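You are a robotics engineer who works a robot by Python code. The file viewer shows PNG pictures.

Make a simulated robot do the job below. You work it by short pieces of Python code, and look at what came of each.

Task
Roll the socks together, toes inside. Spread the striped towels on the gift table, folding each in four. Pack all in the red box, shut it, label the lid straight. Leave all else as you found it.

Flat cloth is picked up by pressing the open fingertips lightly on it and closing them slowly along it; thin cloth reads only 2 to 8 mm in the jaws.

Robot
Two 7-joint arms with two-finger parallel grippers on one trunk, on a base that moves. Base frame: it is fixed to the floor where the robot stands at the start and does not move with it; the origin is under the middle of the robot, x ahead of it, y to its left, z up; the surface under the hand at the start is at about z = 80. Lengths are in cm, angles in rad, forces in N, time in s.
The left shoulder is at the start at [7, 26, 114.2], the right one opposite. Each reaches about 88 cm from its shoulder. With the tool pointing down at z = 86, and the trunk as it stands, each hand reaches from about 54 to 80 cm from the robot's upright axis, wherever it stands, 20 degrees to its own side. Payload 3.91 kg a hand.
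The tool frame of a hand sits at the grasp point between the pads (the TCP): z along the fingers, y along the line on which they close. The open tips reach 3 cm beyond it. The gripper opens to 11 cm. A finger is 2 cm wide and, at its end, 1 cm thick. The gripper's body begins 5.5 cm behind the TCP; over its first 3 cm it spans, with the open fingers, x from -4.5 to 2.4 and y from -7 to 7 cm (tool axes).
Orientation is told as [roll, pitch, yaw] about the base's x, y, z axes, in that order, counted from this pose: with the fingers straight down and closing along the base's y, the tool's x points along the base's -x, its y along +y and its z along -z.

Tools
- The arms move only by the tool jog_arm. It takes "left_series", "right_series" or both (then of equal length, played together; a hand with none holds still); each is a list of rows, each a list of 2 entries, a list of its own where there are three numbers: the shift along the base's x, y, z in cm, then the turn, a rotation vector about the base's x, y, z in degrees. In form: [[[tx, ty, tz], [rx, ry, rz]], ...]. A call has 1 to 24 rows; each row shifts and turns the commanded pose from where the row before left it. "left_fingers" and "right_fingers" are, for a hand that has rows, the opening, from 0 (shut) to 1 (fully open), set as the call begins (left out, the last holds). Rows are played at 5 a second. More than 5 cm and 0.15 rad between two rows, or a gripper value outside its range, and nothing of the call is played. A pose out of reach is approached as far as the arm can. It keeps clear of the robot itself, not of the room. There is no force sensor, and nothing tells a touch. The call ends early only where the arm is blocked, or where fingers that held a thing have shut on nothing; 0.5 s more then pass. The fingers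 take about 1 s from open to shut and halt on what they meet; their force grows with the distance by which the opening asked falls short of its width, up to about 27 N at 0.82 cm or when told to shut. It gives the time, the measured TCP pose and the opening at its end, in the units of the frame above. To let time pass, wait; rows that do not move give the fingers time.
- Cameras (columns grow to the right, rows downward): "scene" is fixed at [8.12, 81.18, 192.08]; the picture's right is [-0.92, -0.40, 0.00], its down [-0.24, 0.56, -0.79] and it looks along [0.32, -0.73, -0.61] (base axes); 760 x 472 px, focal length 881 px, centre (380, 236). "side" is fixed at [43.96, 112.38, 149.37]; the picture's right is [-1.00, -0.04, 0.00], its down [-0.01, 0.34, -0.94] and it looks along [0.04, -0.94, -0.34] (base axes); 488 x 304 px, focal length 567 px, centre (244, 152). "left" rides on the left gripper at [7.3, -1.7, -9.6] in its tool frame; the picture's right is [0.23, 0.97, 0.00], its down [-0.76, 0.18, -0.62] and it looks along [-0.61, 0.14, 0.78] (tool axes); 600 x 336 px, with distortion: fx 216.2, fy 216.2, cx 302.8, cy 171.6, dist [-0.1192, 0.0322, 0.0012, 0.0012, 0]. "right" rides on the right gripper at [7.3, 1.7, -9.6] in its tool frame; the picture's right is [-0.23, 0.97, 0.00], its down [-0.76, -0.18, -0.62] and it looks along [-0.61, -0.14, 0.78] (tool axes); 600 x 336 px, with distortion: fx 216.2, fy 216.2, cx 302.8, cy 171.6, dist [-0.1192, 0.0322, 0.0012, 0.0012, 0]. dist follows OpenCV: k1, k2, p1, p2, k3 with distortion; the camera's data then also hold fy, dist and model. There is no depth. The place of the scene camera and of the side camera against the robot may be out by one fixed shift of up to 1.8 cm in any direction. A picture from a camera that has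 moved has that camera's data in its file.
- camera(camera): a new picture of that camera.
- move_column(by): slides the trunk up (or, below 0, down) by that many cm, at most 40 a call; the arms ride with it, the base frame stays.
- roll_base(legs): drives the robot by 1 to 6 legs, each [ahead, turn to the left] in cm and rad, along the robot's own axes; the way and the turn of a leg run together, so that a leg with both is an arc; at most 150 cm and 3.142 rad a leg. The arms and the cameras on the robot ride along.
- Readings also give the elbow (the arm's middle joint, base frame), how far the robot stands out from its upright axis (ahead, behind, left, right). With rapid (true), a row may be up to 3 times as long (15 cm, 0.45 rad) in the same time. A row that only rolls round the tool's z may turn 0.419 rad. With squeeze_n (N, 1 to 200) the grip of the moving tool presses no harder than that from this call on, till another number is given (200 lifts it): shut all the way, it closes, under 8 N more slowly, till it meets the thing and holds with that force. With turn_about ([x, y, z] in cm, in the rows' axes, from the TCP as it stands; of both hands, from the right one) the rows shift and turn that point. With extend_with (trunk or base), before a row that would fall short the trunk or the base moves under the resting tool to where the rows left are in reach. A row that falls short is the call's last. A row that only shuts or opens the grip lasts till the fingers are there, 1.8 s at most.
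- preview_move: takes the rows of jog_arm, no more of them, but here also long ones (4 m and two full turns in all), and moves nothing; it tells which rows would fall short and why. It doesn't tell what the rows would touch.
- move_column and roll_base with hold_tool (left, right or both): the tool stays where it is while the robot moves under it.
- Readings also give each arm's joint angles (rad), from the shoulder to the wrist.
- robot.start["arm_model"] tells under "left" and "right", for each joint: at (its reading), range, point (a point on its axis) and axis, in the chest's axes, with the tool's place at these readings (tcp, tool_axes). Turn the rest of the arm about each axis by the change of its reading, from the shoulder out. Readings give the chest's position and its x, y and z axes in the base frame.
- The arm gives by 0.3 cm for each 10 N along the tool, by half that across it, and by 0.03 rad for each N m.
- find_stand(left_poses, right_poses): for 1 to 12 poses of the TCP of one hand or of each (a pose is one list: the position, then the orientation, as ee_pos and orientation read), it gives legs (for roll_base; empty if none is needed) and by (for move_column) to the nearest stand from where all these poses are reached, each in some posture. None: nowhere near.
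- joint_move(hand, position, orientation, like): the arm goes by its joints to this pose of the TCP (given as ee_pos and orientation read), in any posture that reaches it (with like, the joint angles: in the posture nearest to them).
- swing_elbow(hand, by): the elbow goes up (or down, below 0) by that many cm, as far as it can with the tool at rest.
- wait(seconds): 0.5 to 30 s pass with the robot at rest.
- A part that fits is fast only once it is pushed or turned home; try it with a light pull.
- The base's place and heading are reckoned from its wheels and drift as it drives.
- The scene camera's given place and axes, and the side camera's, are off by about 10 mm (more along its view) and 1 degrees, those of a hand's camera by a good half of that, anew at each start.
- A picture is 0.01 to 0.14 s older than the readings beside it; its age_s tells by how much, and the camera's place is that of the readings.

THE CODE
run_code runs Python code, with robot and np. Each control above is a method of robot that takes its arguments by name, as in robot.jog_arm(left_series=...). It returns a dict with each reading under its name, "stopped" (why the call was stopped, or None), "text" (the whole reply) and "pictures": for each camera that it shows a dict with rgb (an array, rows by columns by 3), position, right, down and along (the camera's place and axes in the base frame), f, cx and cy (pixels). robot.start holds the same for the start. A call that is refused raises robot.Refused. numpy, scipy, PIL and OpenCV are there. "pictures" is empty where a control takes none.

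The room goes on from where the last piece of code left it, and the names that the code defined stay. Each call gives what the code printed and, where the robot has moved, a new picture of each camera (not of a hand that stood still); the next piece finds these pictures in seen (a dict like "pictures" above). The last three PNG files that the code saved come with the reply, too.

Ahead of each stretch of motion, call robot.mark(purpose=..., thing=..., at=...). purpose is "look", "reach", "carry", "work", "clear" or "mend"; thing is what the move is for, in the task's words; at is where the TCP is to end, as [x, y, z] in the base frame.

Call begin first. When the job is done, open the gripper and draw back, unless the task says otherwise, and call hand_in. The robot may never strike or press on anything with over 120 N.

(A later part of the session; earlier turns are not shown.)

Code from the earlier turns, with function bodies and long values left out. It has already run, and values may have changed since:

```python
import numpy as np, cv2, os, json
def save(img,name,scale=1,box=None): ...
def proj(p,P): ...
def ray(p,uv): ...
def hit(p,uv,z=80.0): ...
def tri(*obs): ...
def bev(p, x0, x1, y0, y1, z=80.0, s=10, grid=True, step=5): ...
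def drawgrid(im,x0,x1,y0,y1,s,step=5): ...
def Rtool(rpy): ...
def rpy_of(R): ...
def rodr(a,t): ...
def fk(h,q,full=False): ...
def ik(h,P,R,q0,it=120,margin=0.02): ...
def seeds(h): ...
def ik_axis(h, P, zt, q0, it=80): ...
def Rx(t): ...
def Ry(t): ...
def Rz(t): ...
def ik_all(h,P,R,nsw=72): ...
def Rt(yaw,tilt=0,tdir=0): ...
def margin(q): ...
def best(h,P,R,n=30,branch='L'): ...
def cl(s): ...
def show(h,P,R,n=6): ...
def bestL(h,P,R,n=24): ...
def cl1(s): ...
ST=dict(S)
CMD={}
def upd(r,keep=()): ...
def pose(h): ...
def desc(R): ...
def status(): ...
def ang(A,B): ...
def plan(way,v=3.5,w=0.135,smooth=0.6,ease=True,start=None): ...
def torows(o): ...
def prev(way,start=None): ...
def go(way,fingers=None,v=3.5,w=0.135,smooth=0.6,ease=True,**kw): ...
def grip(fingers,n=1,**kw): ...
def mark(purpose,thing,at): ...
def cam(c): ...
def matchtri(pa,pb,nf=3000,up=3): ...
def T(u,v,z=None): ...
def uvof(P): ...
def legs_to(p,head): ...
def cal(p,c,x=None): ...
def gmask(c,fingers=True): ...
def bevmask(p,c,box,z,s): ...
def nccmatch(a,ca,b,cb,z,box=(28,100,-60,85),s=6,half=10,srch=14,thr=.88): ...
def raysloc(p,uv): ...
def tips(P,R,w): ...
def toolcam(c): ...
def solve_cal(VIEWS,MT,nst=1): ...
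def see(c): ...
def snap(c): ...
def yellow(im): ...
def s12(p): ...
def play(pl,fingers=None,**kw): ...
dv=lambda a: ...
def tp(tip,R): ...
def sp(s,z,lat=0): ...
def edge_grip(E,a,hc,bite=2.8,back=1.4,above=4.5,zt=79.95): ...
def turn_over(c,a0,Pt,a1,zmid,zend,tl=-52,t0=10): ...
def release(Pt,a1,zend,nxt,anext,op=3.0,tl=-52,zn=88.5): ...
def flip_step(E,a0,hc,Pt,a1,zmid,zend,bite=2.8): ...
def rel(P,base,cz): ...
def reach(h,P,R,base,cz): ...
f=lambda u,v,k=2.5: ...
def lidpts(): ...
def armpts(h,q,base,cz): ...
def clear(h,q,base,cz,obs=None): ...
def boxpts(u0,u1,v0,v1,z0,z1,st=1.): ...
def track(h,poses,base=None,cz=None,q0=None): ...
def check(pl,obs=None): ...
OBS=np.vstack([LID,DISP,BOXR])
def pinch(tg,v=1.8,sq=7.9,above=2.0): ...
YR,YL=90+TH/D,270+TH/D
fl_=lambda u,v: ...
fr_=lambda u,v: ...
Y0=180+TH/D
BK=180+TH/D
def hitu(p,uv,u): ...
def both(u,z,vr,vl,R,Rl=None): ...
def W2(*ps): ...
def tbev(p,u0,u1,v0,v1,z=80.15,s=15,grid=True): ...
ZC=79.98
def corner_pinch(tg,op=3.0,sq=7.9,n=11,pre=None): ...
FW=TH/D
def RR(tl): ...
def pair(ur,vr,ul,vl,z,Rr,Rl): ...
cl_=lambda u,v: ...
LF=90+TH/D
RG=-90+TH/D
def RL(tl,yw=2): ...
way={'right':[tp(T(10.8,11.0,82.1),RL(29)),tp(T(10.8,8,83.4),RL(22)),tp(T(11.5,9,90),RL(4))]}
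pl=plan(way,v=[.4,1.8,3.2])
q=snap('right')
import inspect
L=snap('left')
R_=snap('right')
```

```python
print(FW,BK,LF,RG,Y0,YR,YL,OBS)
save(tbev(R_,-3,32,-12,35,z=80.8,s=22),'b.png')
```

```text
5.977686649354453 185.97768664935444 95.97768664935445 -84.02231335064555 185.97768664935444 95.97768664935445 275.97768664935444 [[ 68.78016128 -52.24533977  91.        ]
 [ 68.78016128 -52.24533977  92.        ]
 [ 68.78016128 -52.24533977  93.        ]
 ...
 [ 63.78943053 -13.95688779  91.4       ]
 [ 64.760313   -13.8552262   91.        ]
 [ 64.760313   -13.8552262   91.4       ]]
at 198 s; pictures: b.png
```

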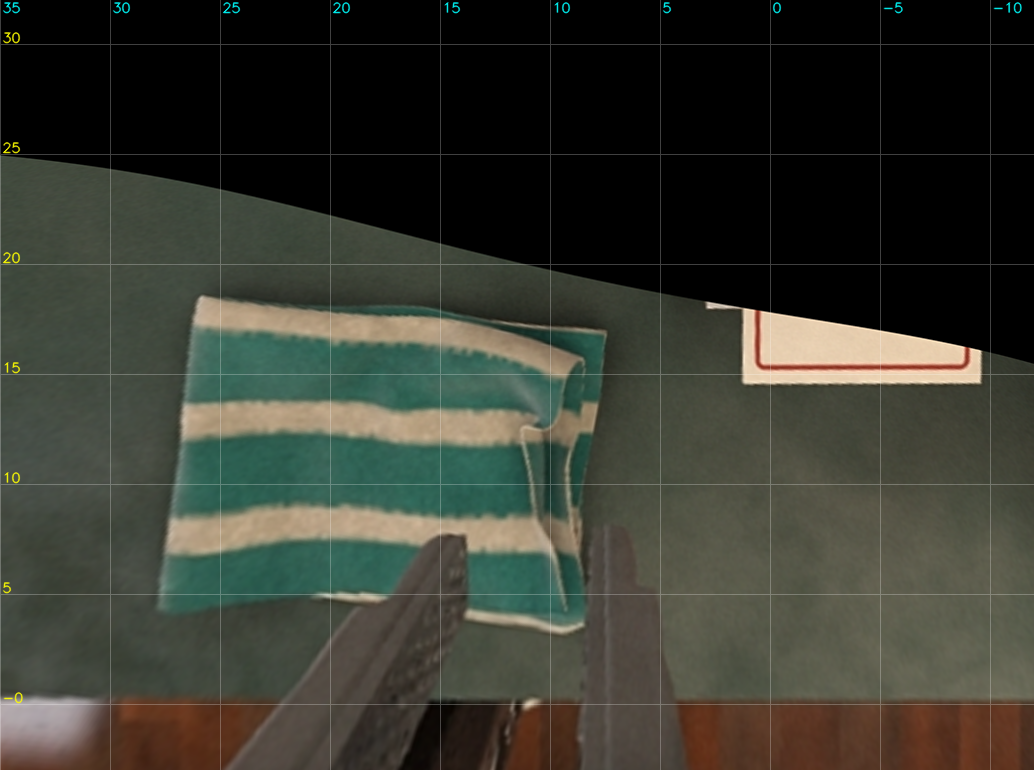

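```python
Rd=Rt(Y0)
mark('work','green towel',T(9.5,-1,83.6))
way={'right':[tp(T(10.3,16.0,84.0),Rd),tp(T(10.3,15.8,81.7),Rd),tp(T(10.3,12.3,81.2),Rd),tp(T(10.3,11.9,80.65),Rd)]}
go(way,v=[3.5,2.0,1.6,0.8],smooth=.45)
print((pose('right')[0]-CMD['right'][0]).round(2))
r_=snap('right');save(r_['rgb'],'r.png',2.5)
```

```text
[ 0.03  0.03 -0.03]
at 200 s; pictures: scene, right, side, r.png
```

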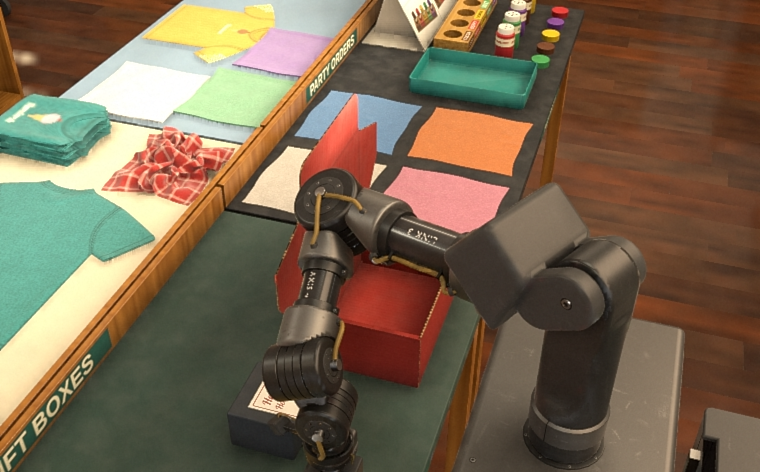

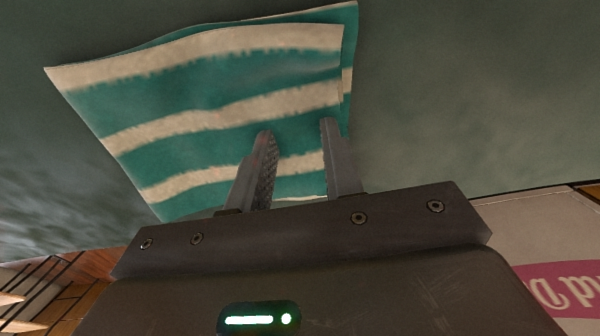

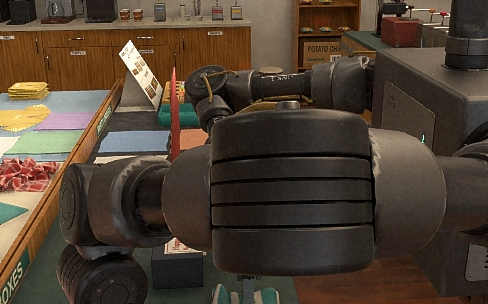

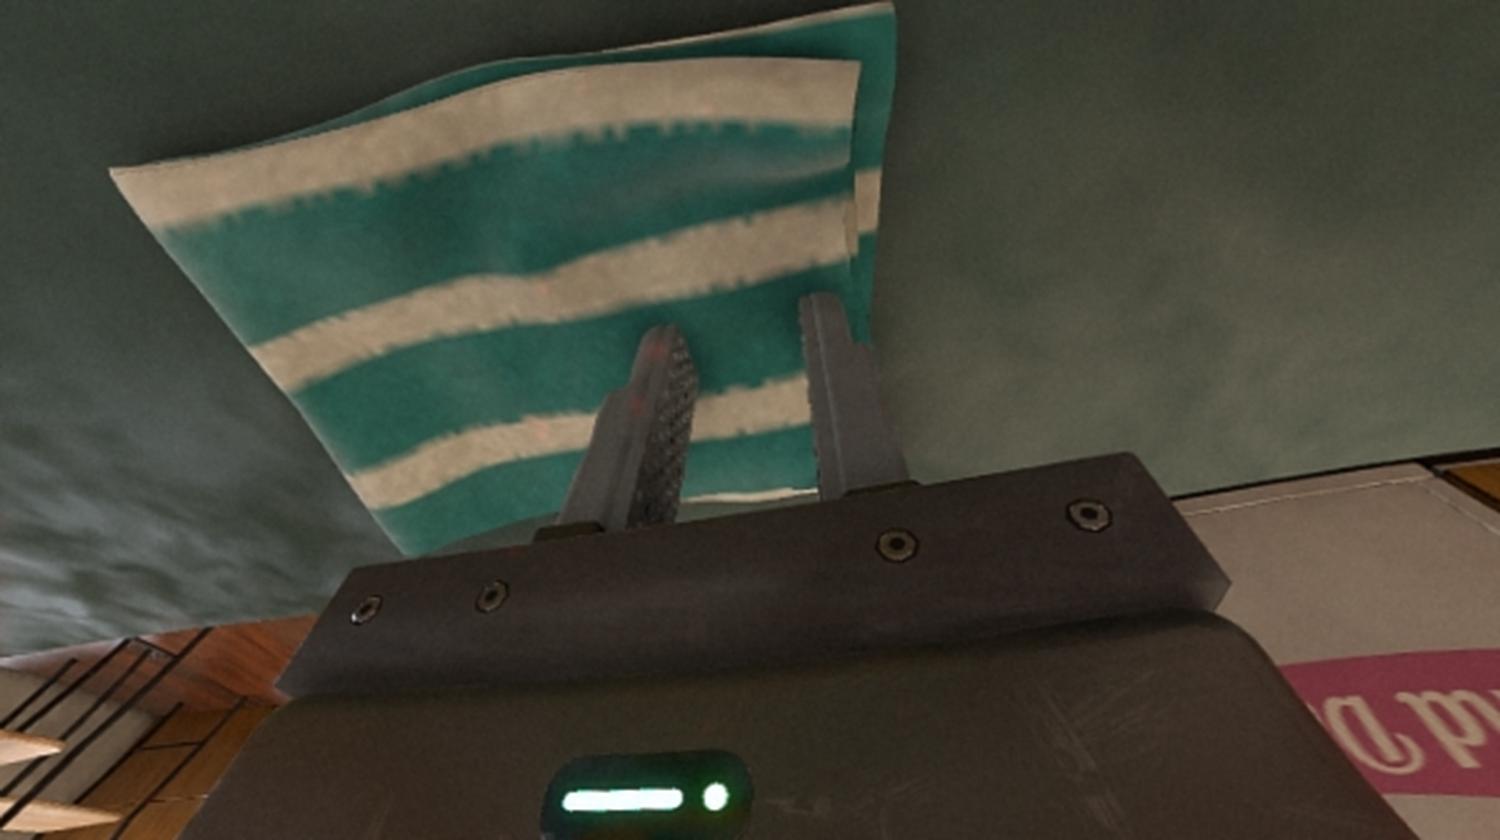

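```python
full=plan({'right':[tp(T(10.3,11.8,80.2),Rd),tp(T(9.3,-1.2,80.2),Rd)]},v=[.6,2.0])
check(full);print(ST['right_elbow'] if 'right_elbow' in ST else [k for k in ST if 'elbow' in k])
go({'right':[tp(T(10.3,11.85,80.2),Rd),tp(T(10.1,8.9,80.2),Rd)]},v=[.5,1.3],smooth=.2)
print((pose('right')[0]-CMD['right'][0]).round(2))
r_=snap('right');save(r_['rgb'],'r.png',2.5)
```

```text
right rows 9 hand clearance 3.6 arm axis clearance 7.9 ik ok True
[54.0, -7.2, 119.3]
[-0.01  0.15  0.21]
at 201 s; pictures: scene, right, side, r.png
```

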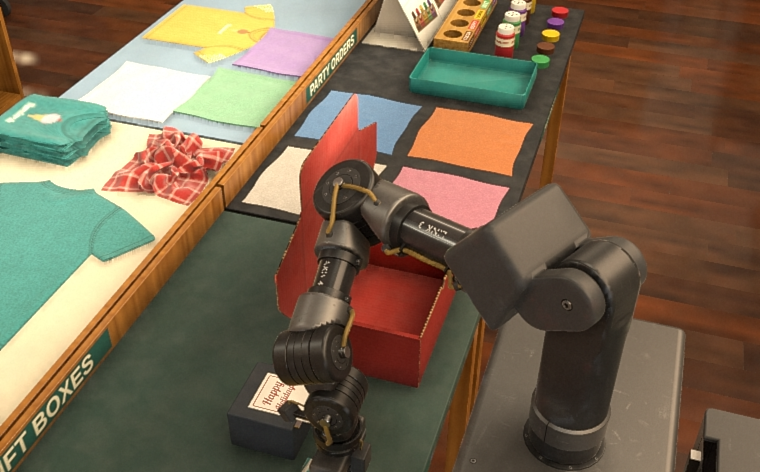

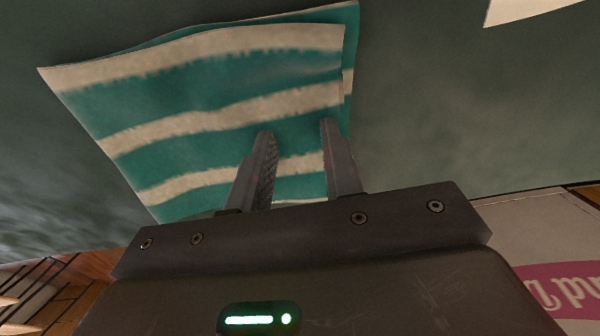

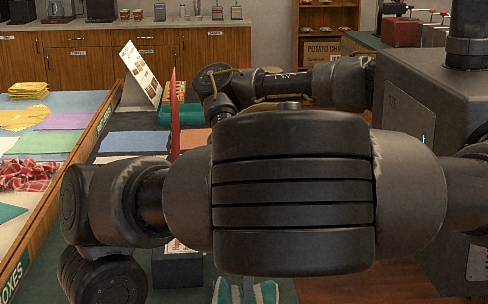

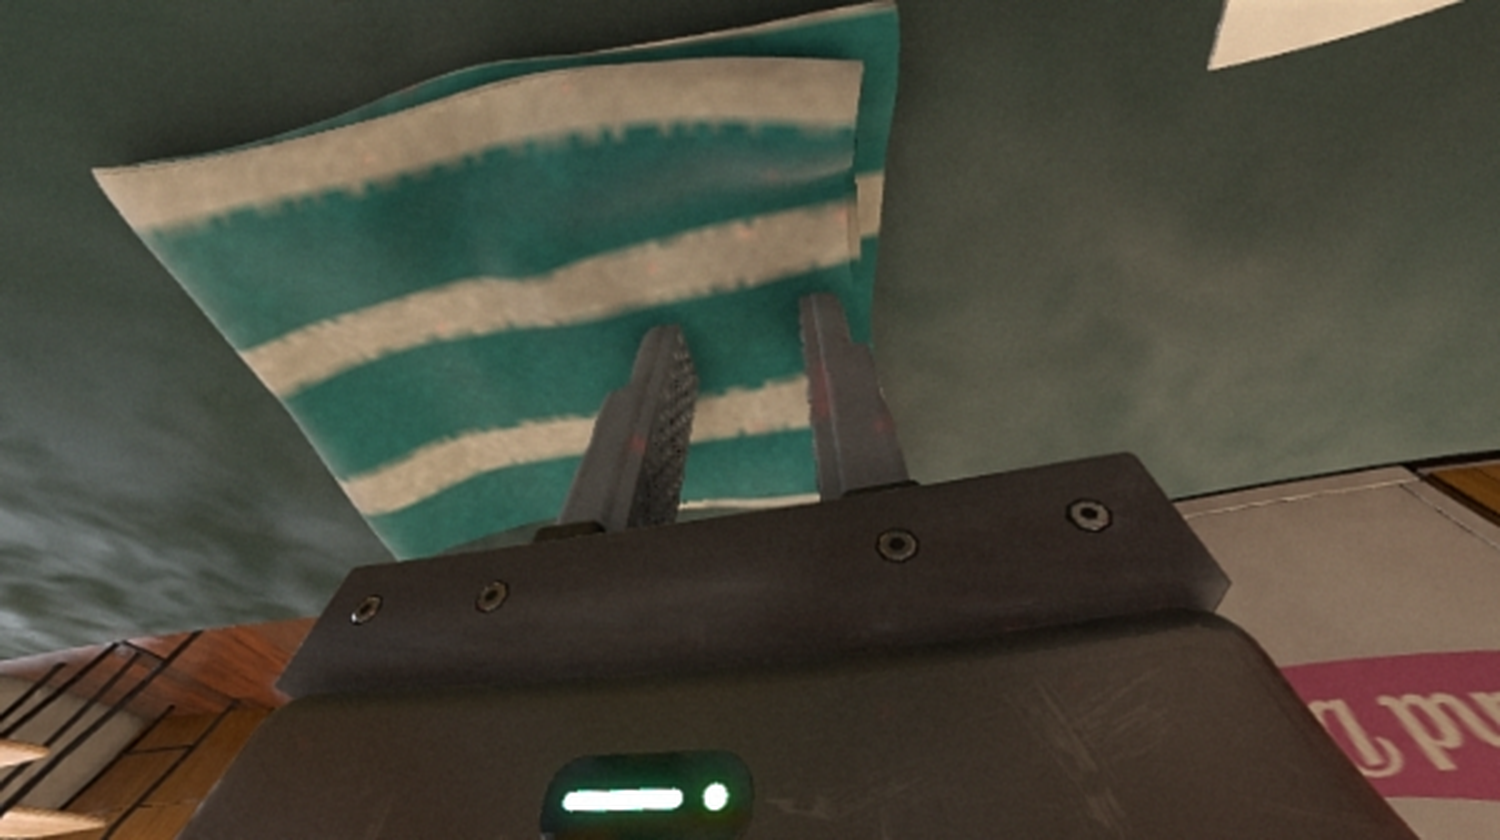

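```python
print(ST['right_elbow'],uvof(ST['right_elbow']))
full=plan({'right':[tp(T(9.3,-1.2,80.25),Rd)]},v=2.0)
o,b,cz=track('right',full['right'])
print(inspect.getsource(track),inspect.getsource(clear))
for q,ok in o: print(np.round(q,2),round(clear('right',q,b,cz,OBS),1))
save(snap('scene')['rgb'],'s.png',2,box=(200,60,660,472))
save(snap('side')['rgb'],'s2.png',3,box=(100,30,400,304))
```

```text
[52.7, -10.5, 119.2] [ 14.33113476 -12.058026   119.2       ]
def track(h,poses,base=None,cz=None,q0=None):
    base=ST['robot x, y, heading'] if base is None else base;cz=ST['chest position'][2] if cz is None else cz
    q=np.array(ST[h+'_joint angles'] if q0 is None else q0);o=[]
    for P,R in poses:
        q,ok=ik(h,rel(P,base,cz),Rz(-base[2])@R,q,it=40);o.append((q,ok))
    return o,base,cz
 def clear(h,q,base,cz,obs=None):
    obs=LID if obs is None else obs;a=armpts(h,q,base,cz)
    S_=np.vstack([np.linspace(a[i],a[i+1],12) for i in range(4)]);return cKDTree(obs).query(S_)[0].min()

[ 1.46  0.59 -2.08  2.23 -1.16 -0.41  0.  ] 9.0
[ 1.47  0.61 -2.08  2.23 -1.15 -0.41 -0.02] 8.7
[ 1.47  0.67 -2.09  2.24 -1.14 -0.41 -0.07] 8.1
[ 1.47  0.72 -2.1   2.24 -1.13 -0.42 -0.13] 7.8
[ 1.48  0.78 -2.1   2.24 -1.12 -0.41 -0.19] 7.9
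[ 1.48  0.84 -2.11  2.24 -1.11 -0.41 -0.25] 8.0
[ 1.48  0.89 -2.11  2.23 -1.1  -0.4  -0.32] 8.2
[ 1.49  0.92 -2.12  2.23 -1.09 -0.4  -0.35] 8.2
at 201 s; pictures: s.png, s2.png
```

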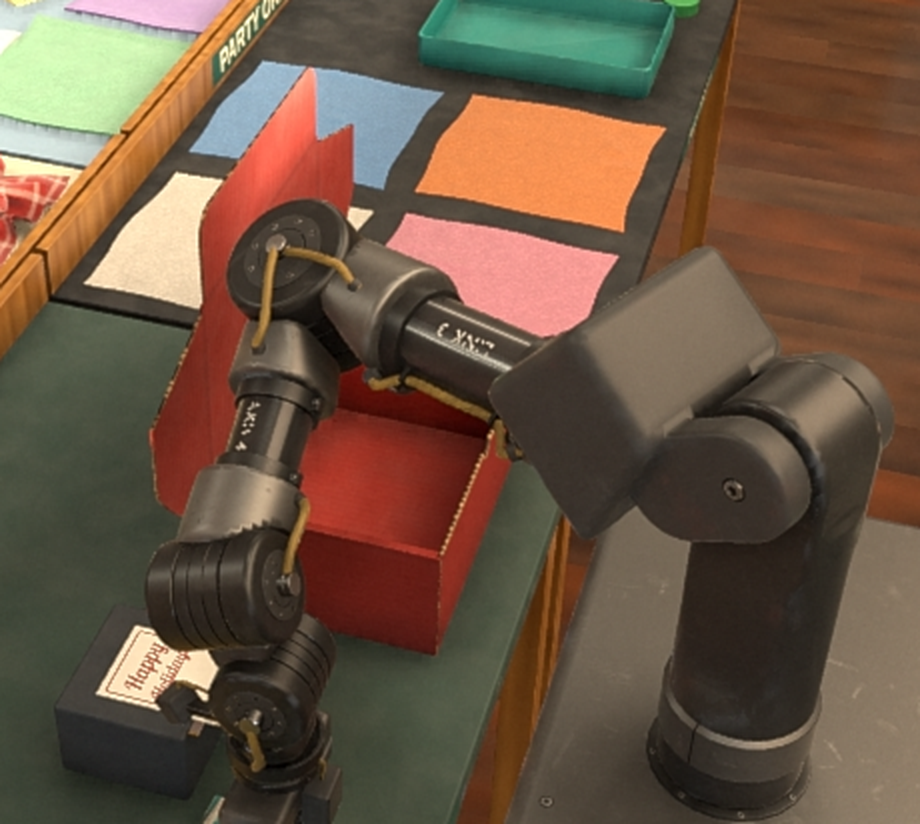

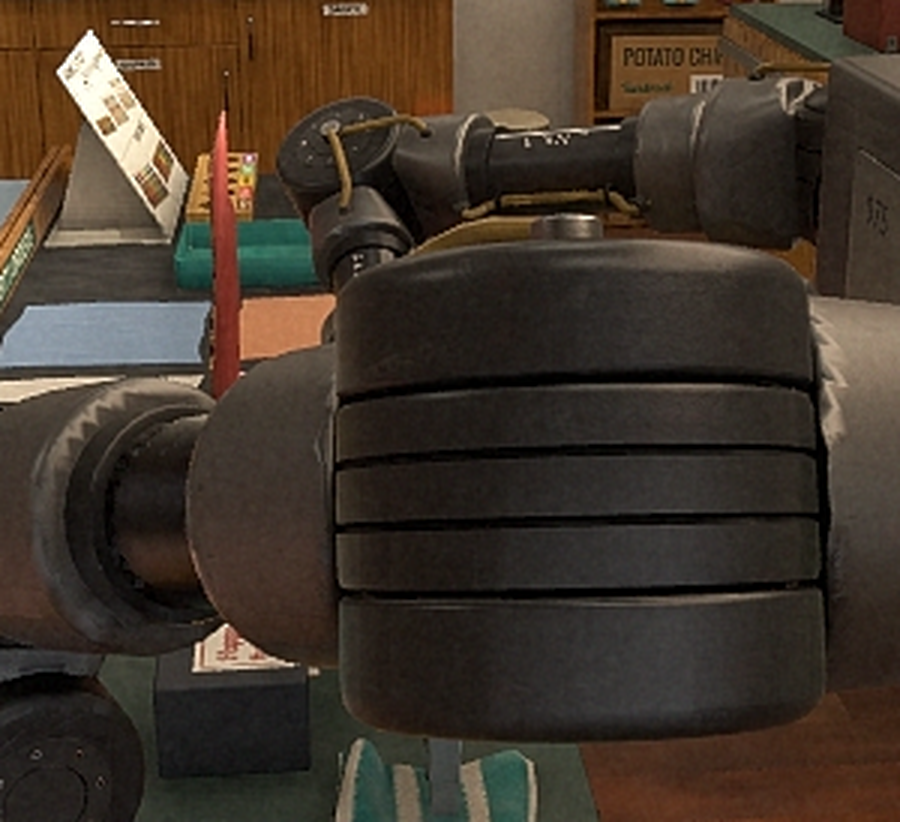

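```python
go({'right':[tp(T(9.2,-1.3,80.25),Rd)]},v=2.0)
rg=snap('right')
mark('reach','blue striped towel',T(30,28,97))
Rl_mid=Rt(250)
way={'right':[tp(T(9.2,-1.0,84.5),Rd),tp(T(13,10,92),Rd),tp(T(29,27,94),Rd)],
     'left':[(T(28.2,62.5,100),Rt(266)),(T(28.5,58,99),Rt(232)),tp(T(29.5,50,94),Rd)]}
pl=plan(way,v=[2.5,4,4],w=.145);check(pl)
play(pl,{'left':3.5,'right':3.5})
status()
L=snap('left'); R_=snap('right')
save(L['rgb'],'l.png',2.5); save(R_['rgb'],'r.png',2.5)
save(np.hstack([tbev(L,20,62,18,60,z=80.3,s=17),tbev(R_,20,62,18,60,z=80.3,s=17)]),'b.png')
```

```text
right rows 13 hand clearance 3.8 arm axis clearance 8.3 ik ok True
left rows 13 hand clearance 41.8 arm axis clearance 49.6 ik ok True
t 205.9 stopped None base [8.66, 29.71, 0.099] chest [8.71, 29.96, 124.21]
  left [61.35, 52.75, 96.97] yaw/tilt/dir [-174.4, 0.2, 141.0] grip 3.48 q [1.89, 0.31, -2.17, 1.67, -1.04, 0.25, -0.23]
  right [63.22, 29.88, 96.95] yaw/tilt/dir [-173.7, 0.4, -84.0] grip 3.45 q [1.77, 0.07, -1.95, 1.49, -1.23, 0.22, -0.16]
at 206 s; pictures: scene, right, left, side, l.png, r.png, b.png
```

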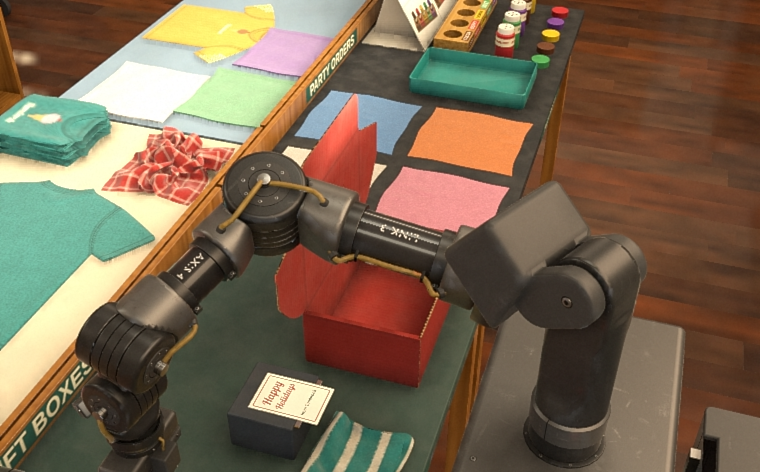

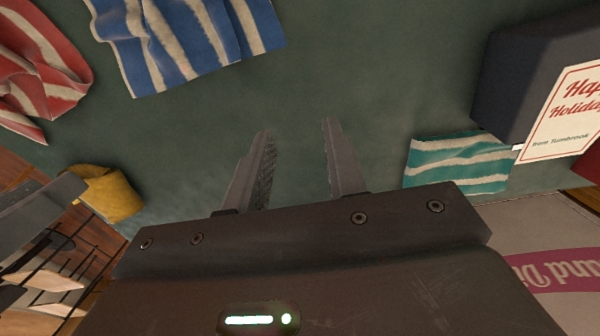

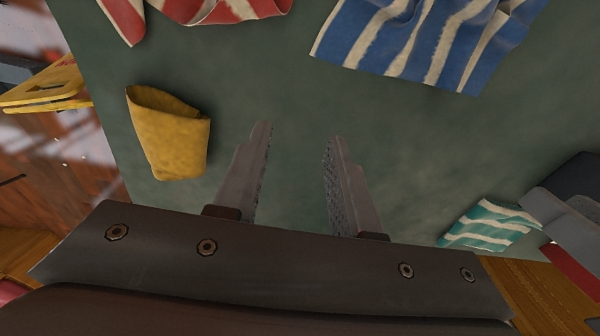

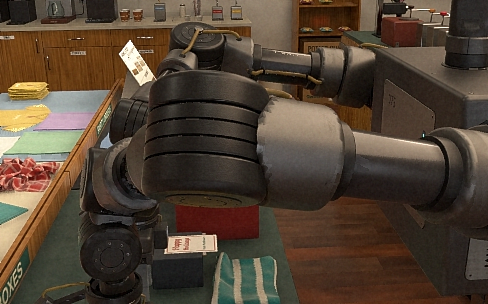

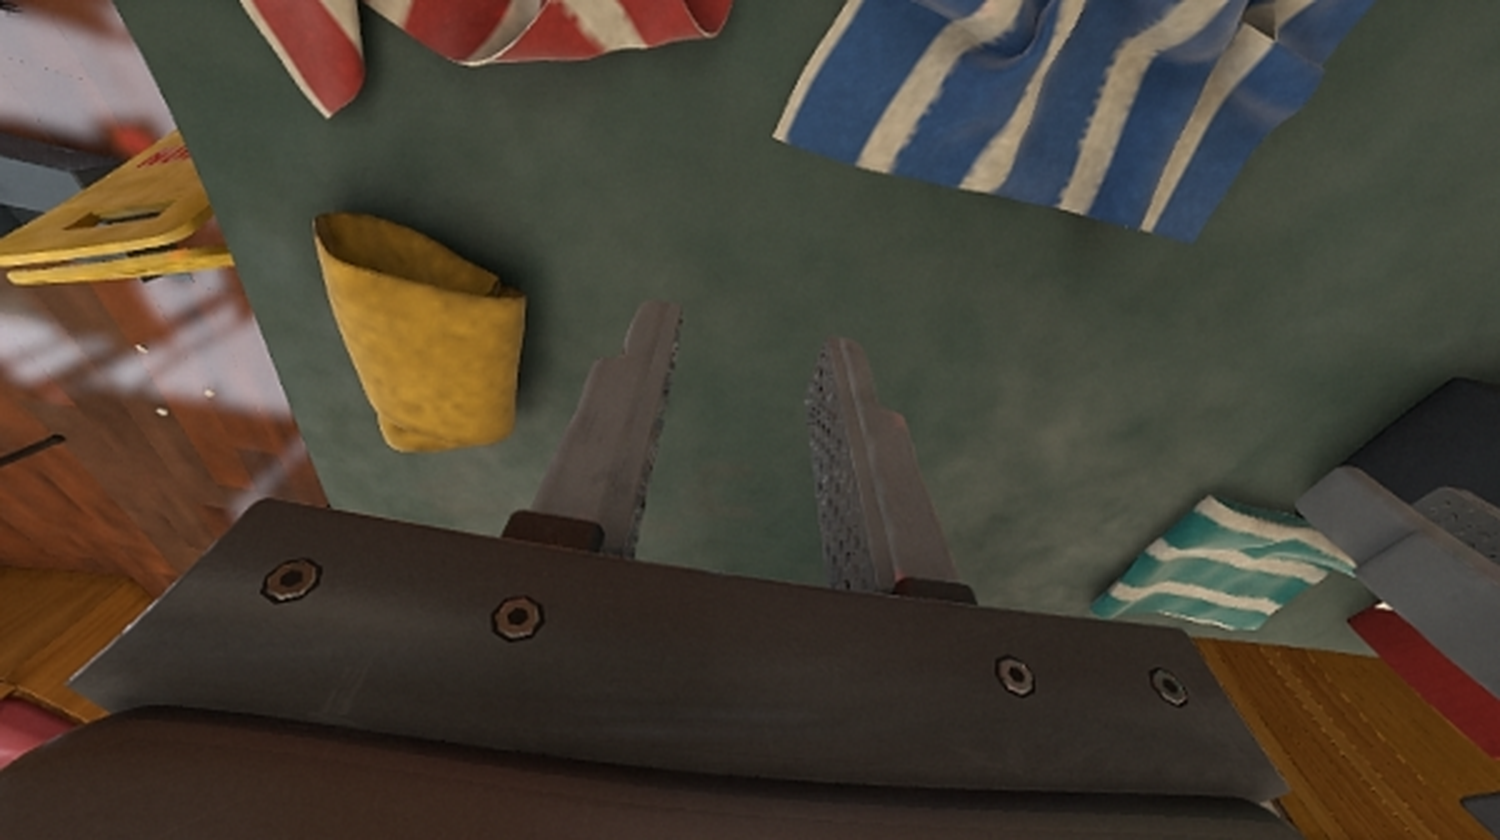

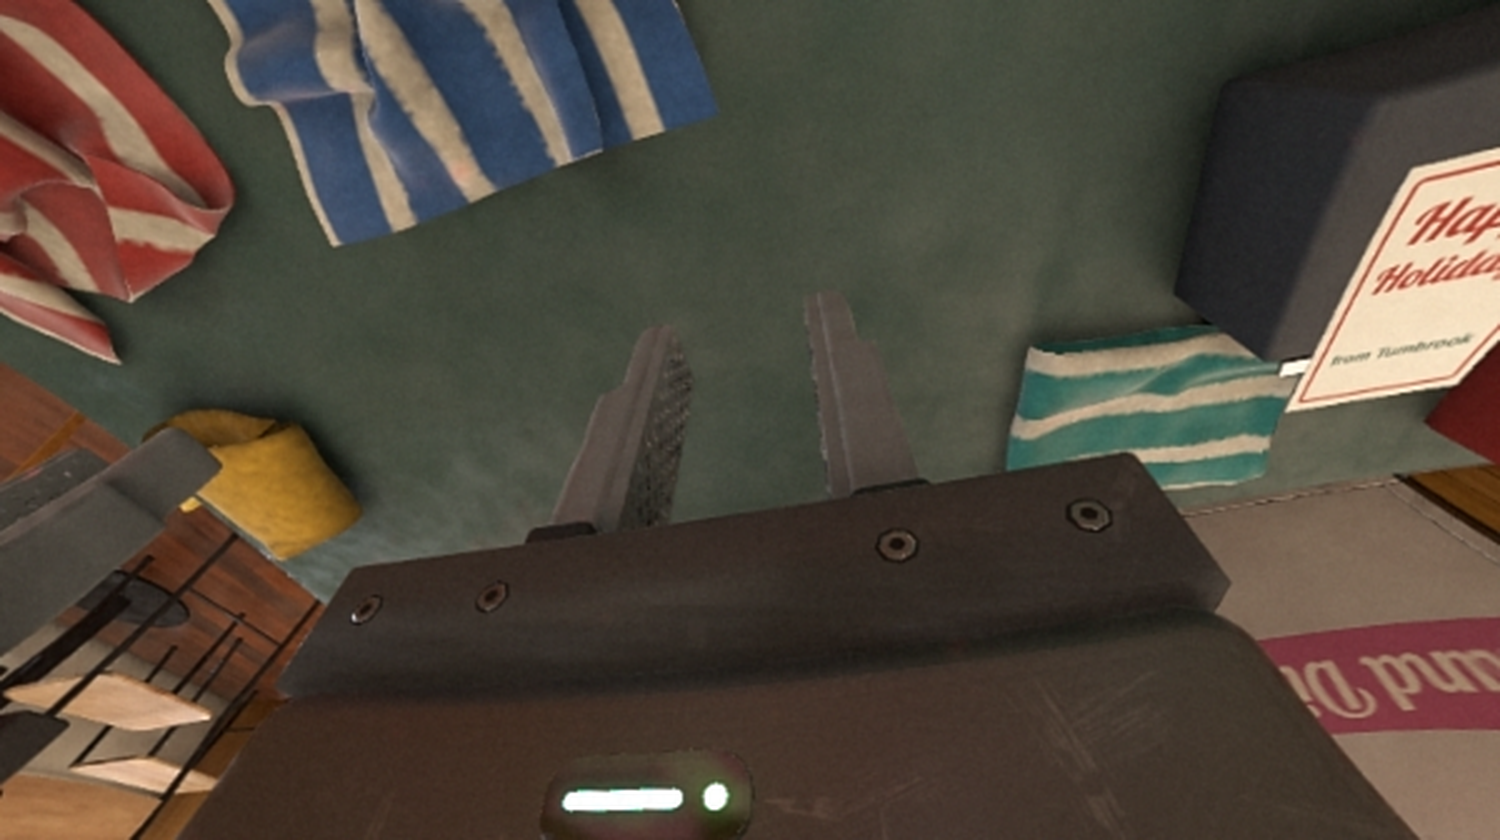

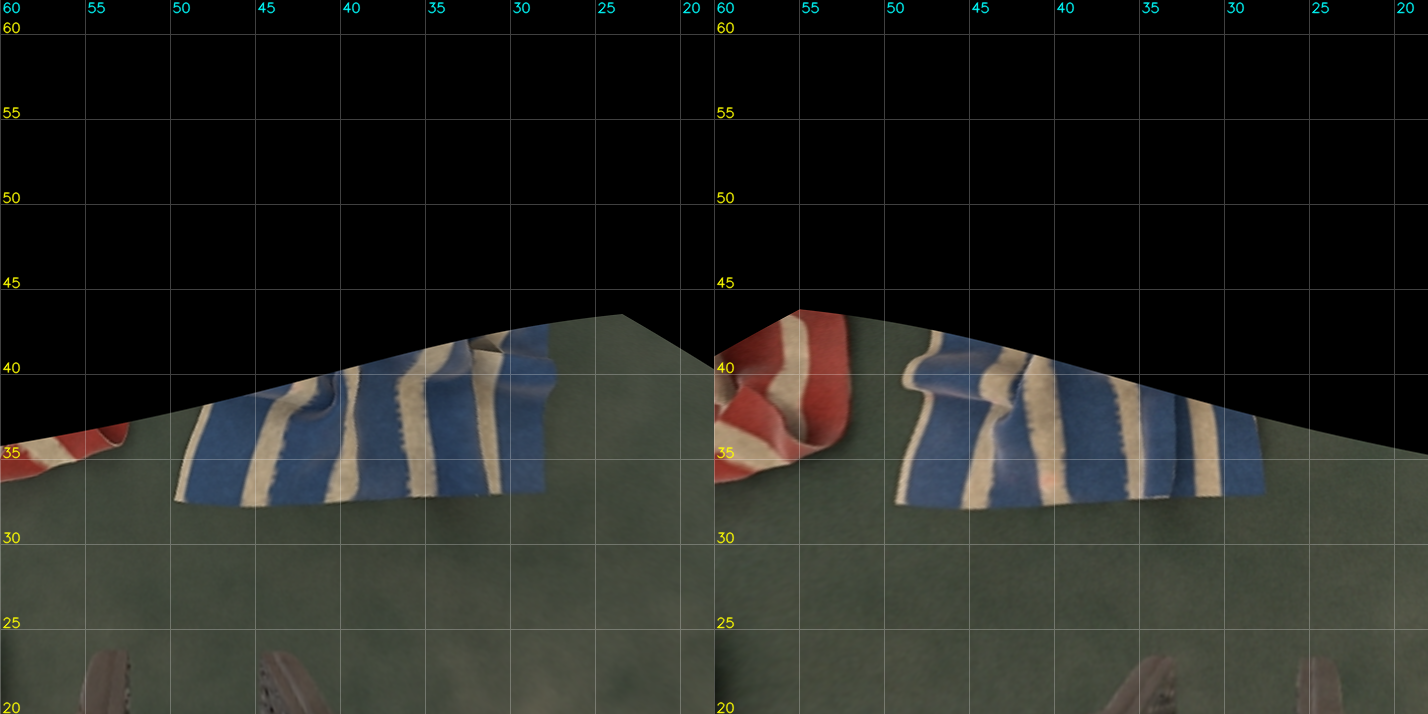

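```python
save(np.hstack([tbev(L,29,44,25,52,z=80.15,s=28),tbev(R_,29,44,25,52,z=80.15,s=28)]),'b.png')
s_=snap('scene');d_=snap('side')
save(s_['rgb'],'s.png',6,box=(220,350,440,472))
save(d_['rgb'],'s2.png',8,box=(140,215,310,304))
```

```text
at 206 s; pictures: b.png, s.png, s2.png
```

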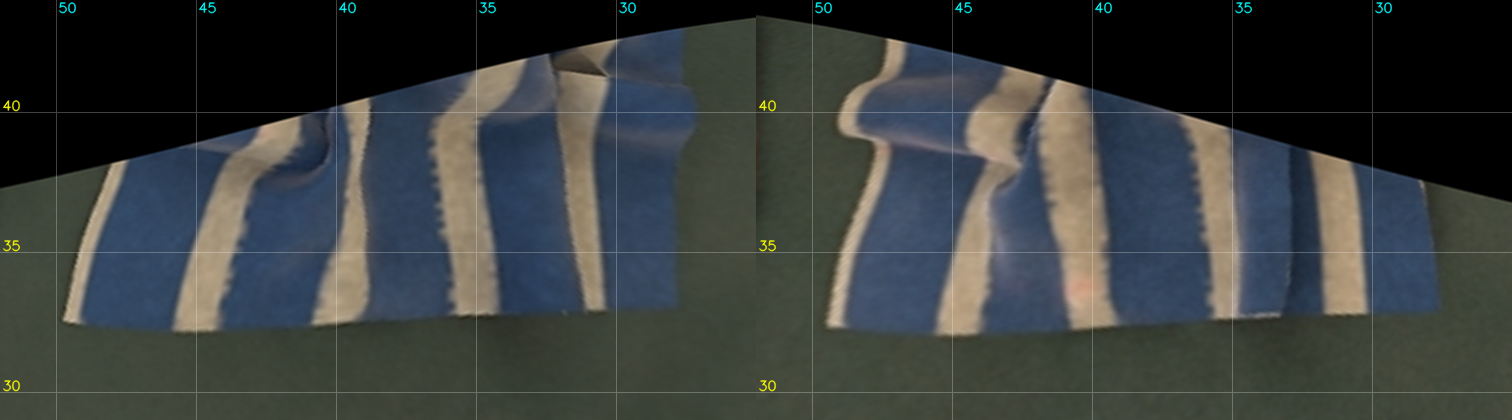

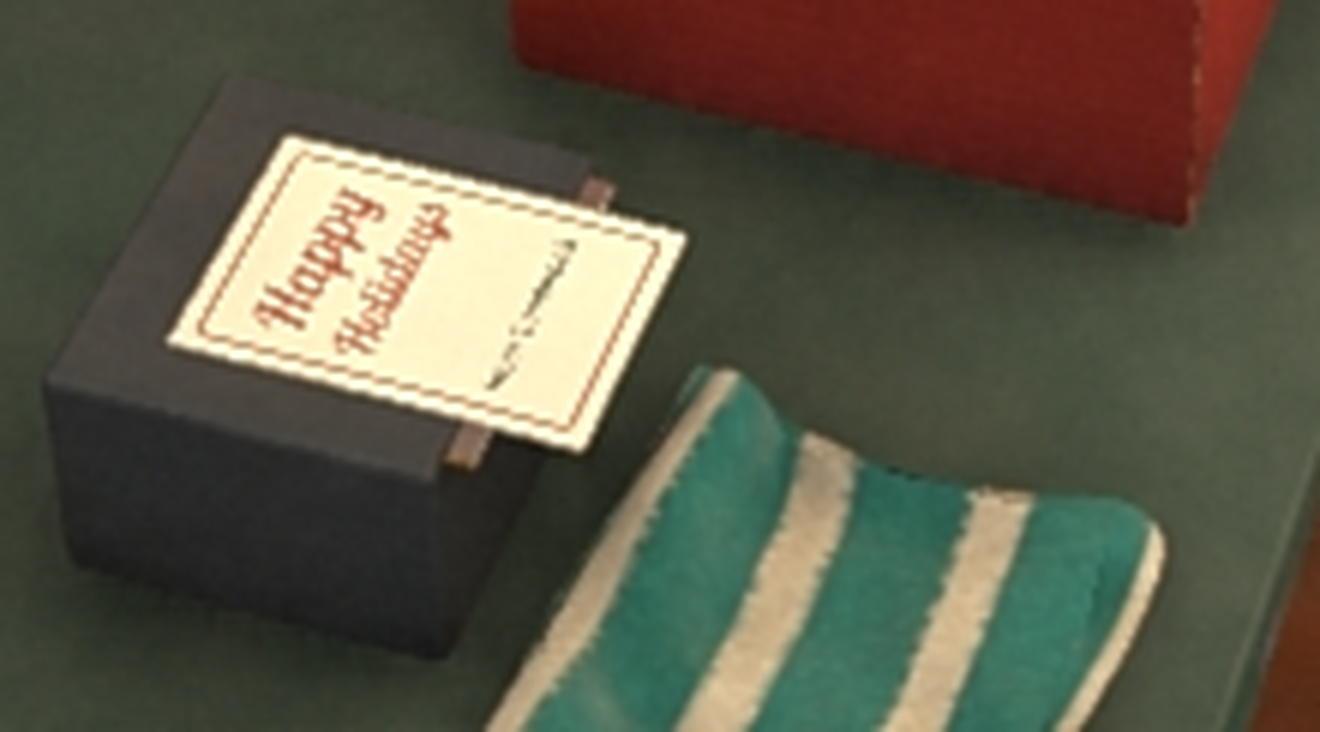

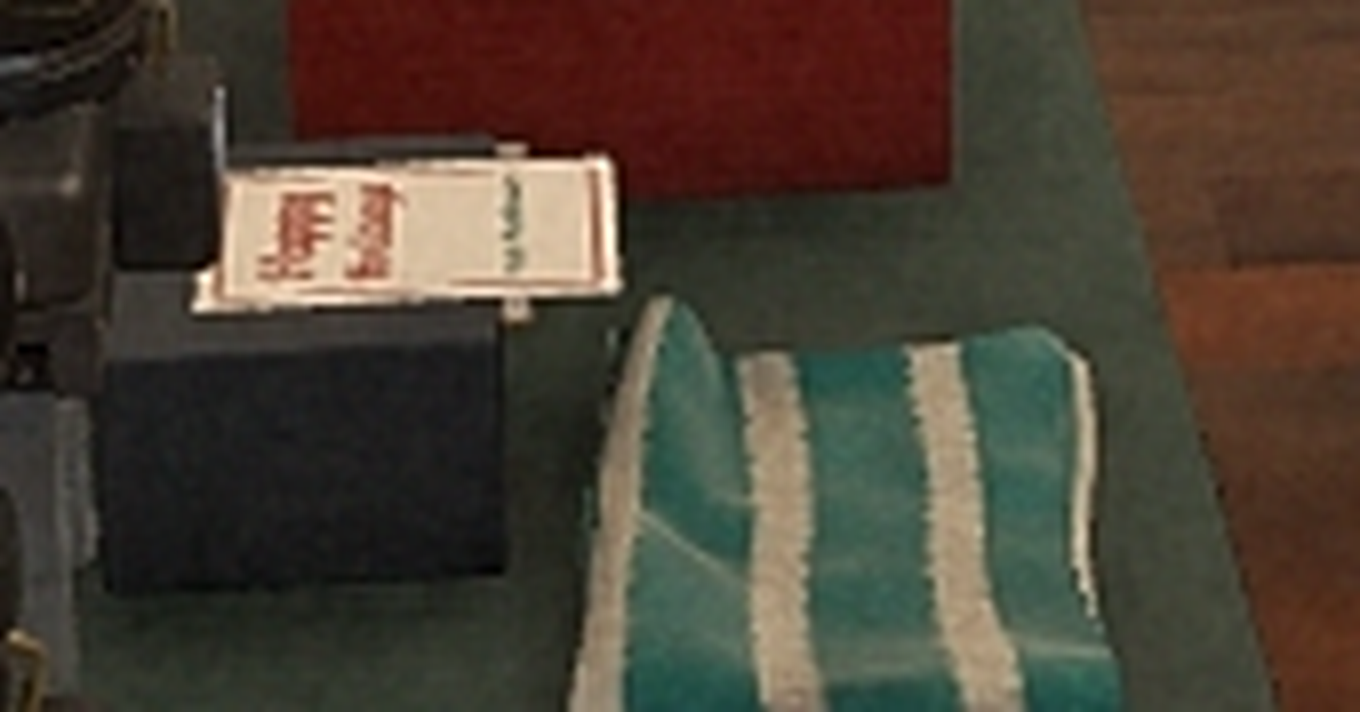

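```python
mark('reach','blue striped towel',T(34.3,29.75,83))
corner_pinch({'right':(T(34.4,29.8),Rd,ZC,[0,0]),'left':(T(33.9,47.45),Rd,ZC,[0,0])},op=3.0)
status()
```

```text
press {'right': [-0.02, -0.02, 0.14], 'left': [0.07, -0.05, 0.19]}
grip {'right': 0.0, 'left': 0.2} press {'right': [-0.02, 0.03, 0.14], 'left': [0.04, -0.09, 0.2]} dt 7.099999999999994
t 214.6 stopped None base [8.66, 29.71, 0.099] chest [8.61, 29.99, 124.14]
  left [66.01, 50.63, 83.18] yaw/tilt/dir [-174.3, 0.4, 6.0] grip 0.2 q [1.57, 0.15, -2.22, 1.24, -0.95, 0.19, -0.42]
  right [68.28, 33.25, 83.12] yaw/tilt/dir [-174.0, 0.2, -84.0] grip 0.0 q [1.49, -0.15, -2.15, 0.89, -1.07, 0.28, -0.44]
at 215 s; pictures: scene, right, left, side, a.png
```

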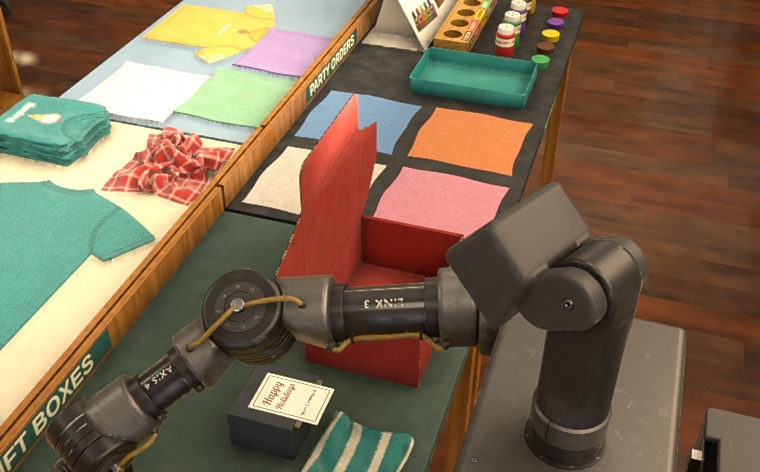

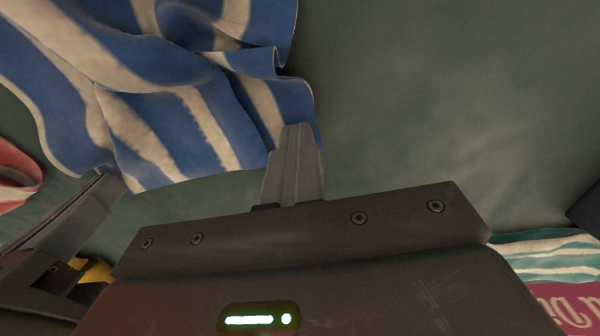

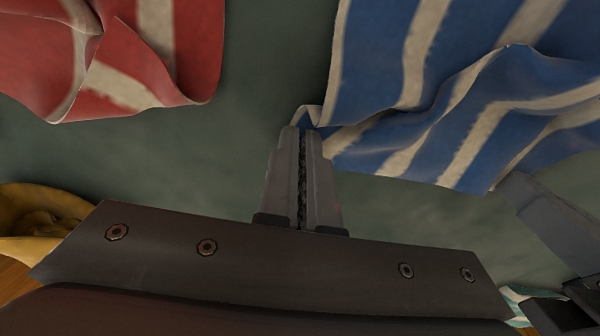

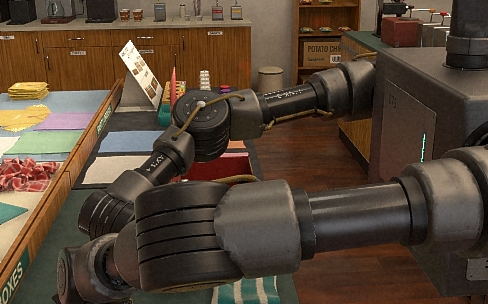

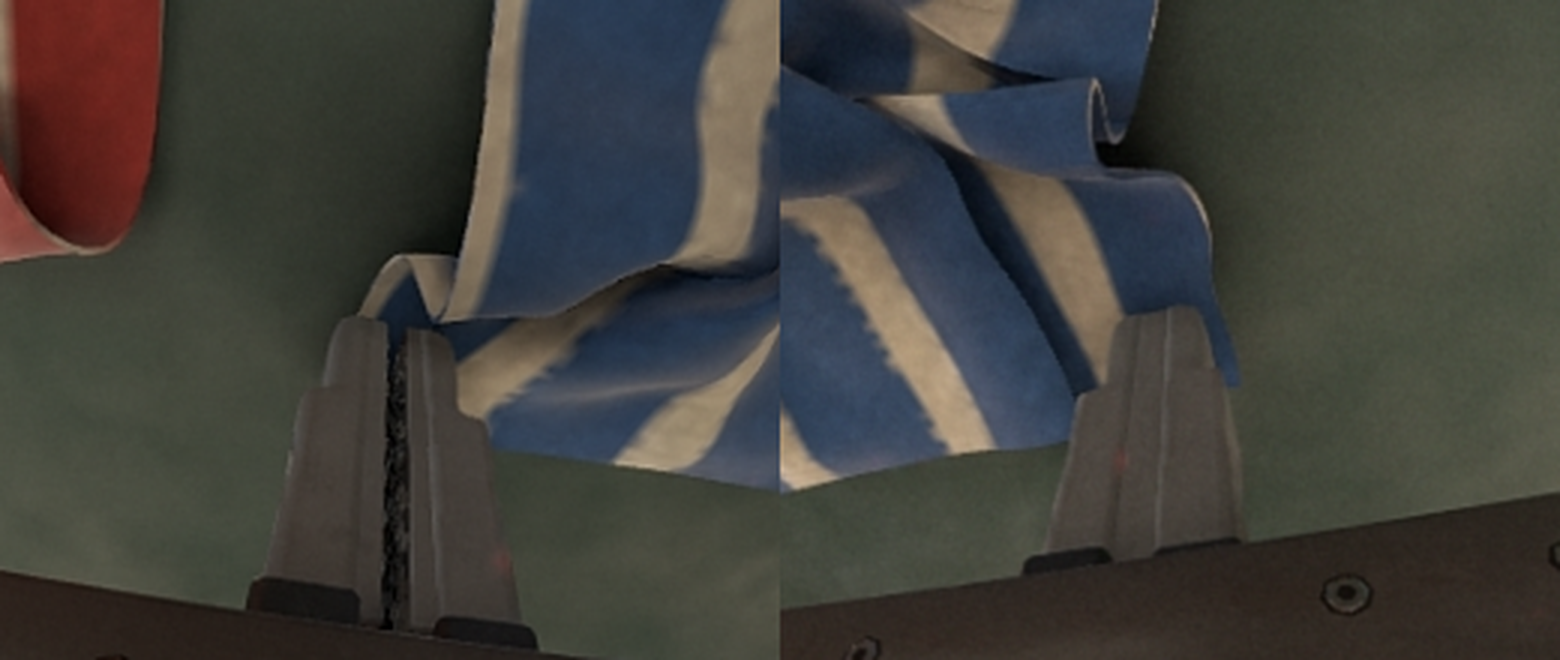

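```python
mark('mend','blue striped towel',T(34.1,29.8,82.9))
go({'right':[tp(T(34.3,29.8,81.0),Rd)]},v=1.5,ease=False)
grip({'right':3.2},squeeze_n=20)
go({'right':[tp(T(34.1,29.75,79.84),Rd)]},v=.8,ease=False)
print((pose('right')[0]-CMD['right'][0]).round(2),ST['right_grip_width'])
r_=snap('right');save(r_['rgb'],'r.png',5,box=(200,40,400,220))
```

```text
[0.03 0.07 0.37] 3.19
at 217 s; pictures: scene, right, side, r.png
```

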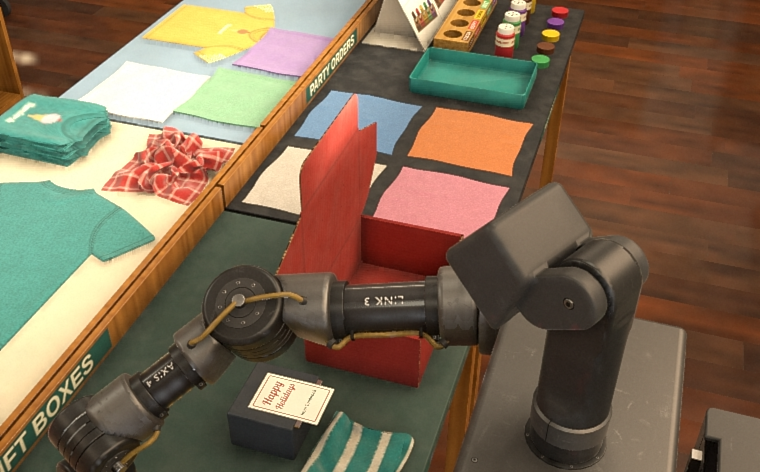

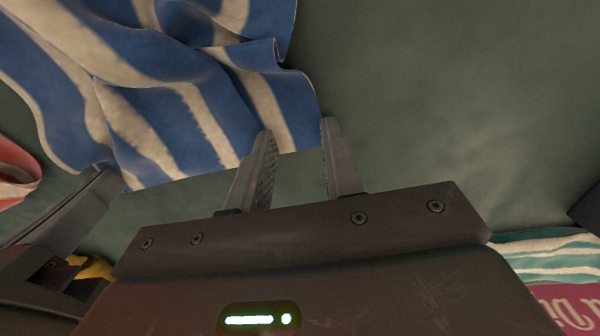

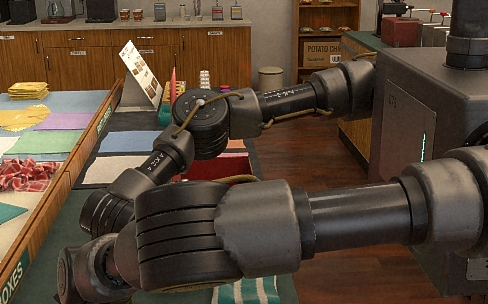

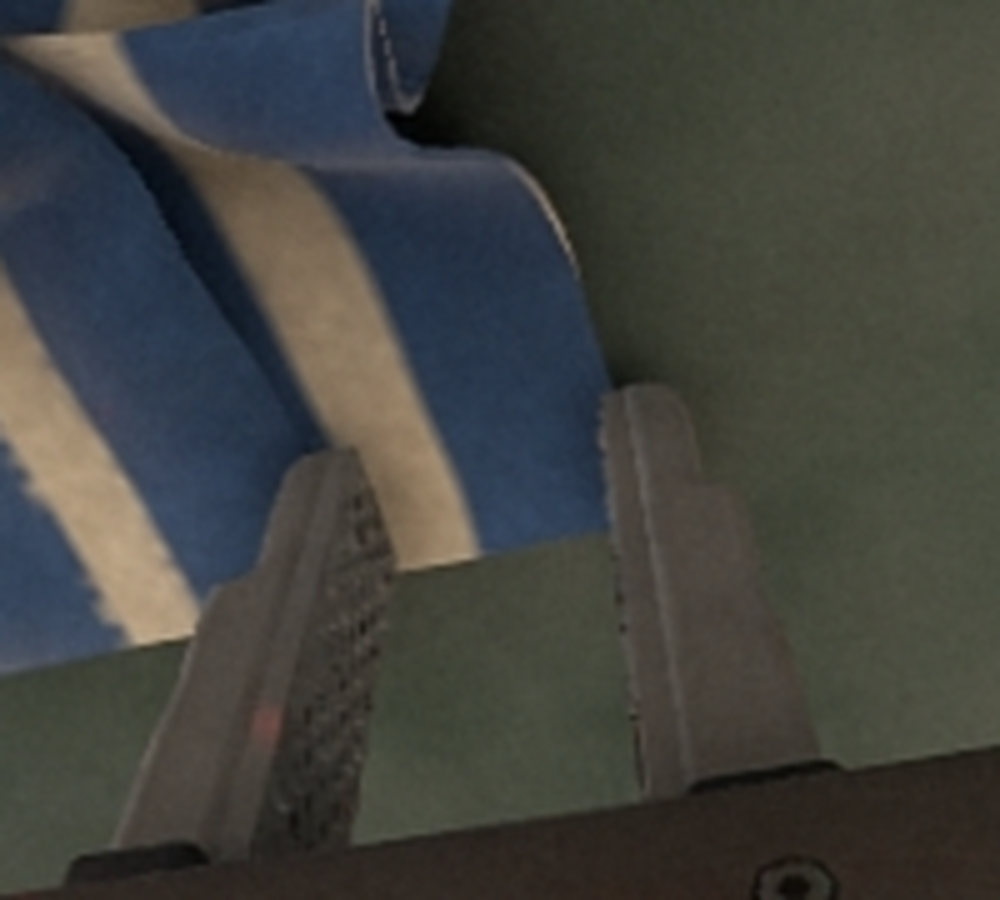

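```python
go({'right':[tp(T(34.1,29.7,81.0),Rd),tp(T(34.1,28.95,81.0),Rd),tp(T(34.1,28.9,79.93),Rd)]},v=[1.2,1.0,.8],smooth=.15,ease=False)
print((pose('right')[0]-CMD['right'][0]).round(2))
go({'right':[tp(T(33.8,24.9,79.93),Rd),tp(T(33.8,24.9,81.3),Rd)]},v=[1.3,1.2],smooth=.15,ease=False)
go({'right':[tp(T(33.9,26.6,81.6),Rd)]},fingers={'right':4.2},v=1.2,ease=False)
r_=snap('right');l_=snap('left');save(r_['rgb'],'r.png',4,box=(120,0,420,230))
save(np.hstack([tbev(l_,29,44,20,52,z=80.15,s=23),tbev(r_,29,44,20,52,z=80.15,s=23)]),'b.png');status()
```

```text
[-0.02 -0.01  0.18]
t 220.4 stopped None base [8.66, 29.71, 0.099] chest [8.66, 30.01, 124.14]
  left [66.03, 50.63, 83.18] yaw/tilt/dir [-174.3, 0.3, 6.0] grip 0.2 q [1.57, 0.15, -2.22, 1.24, -0.95, 0.19, -0.42]
  right [68.08, 30.04, 84.6] yaw/tilt/dir [-173.9, 0.2, -50.0] grip 4.21 q [1.53, -0.04, -2.1, 1.07, -1.09, 0.21, -0.41]
at 220 s; pictures: scene, right, side, r.png, b.png
```

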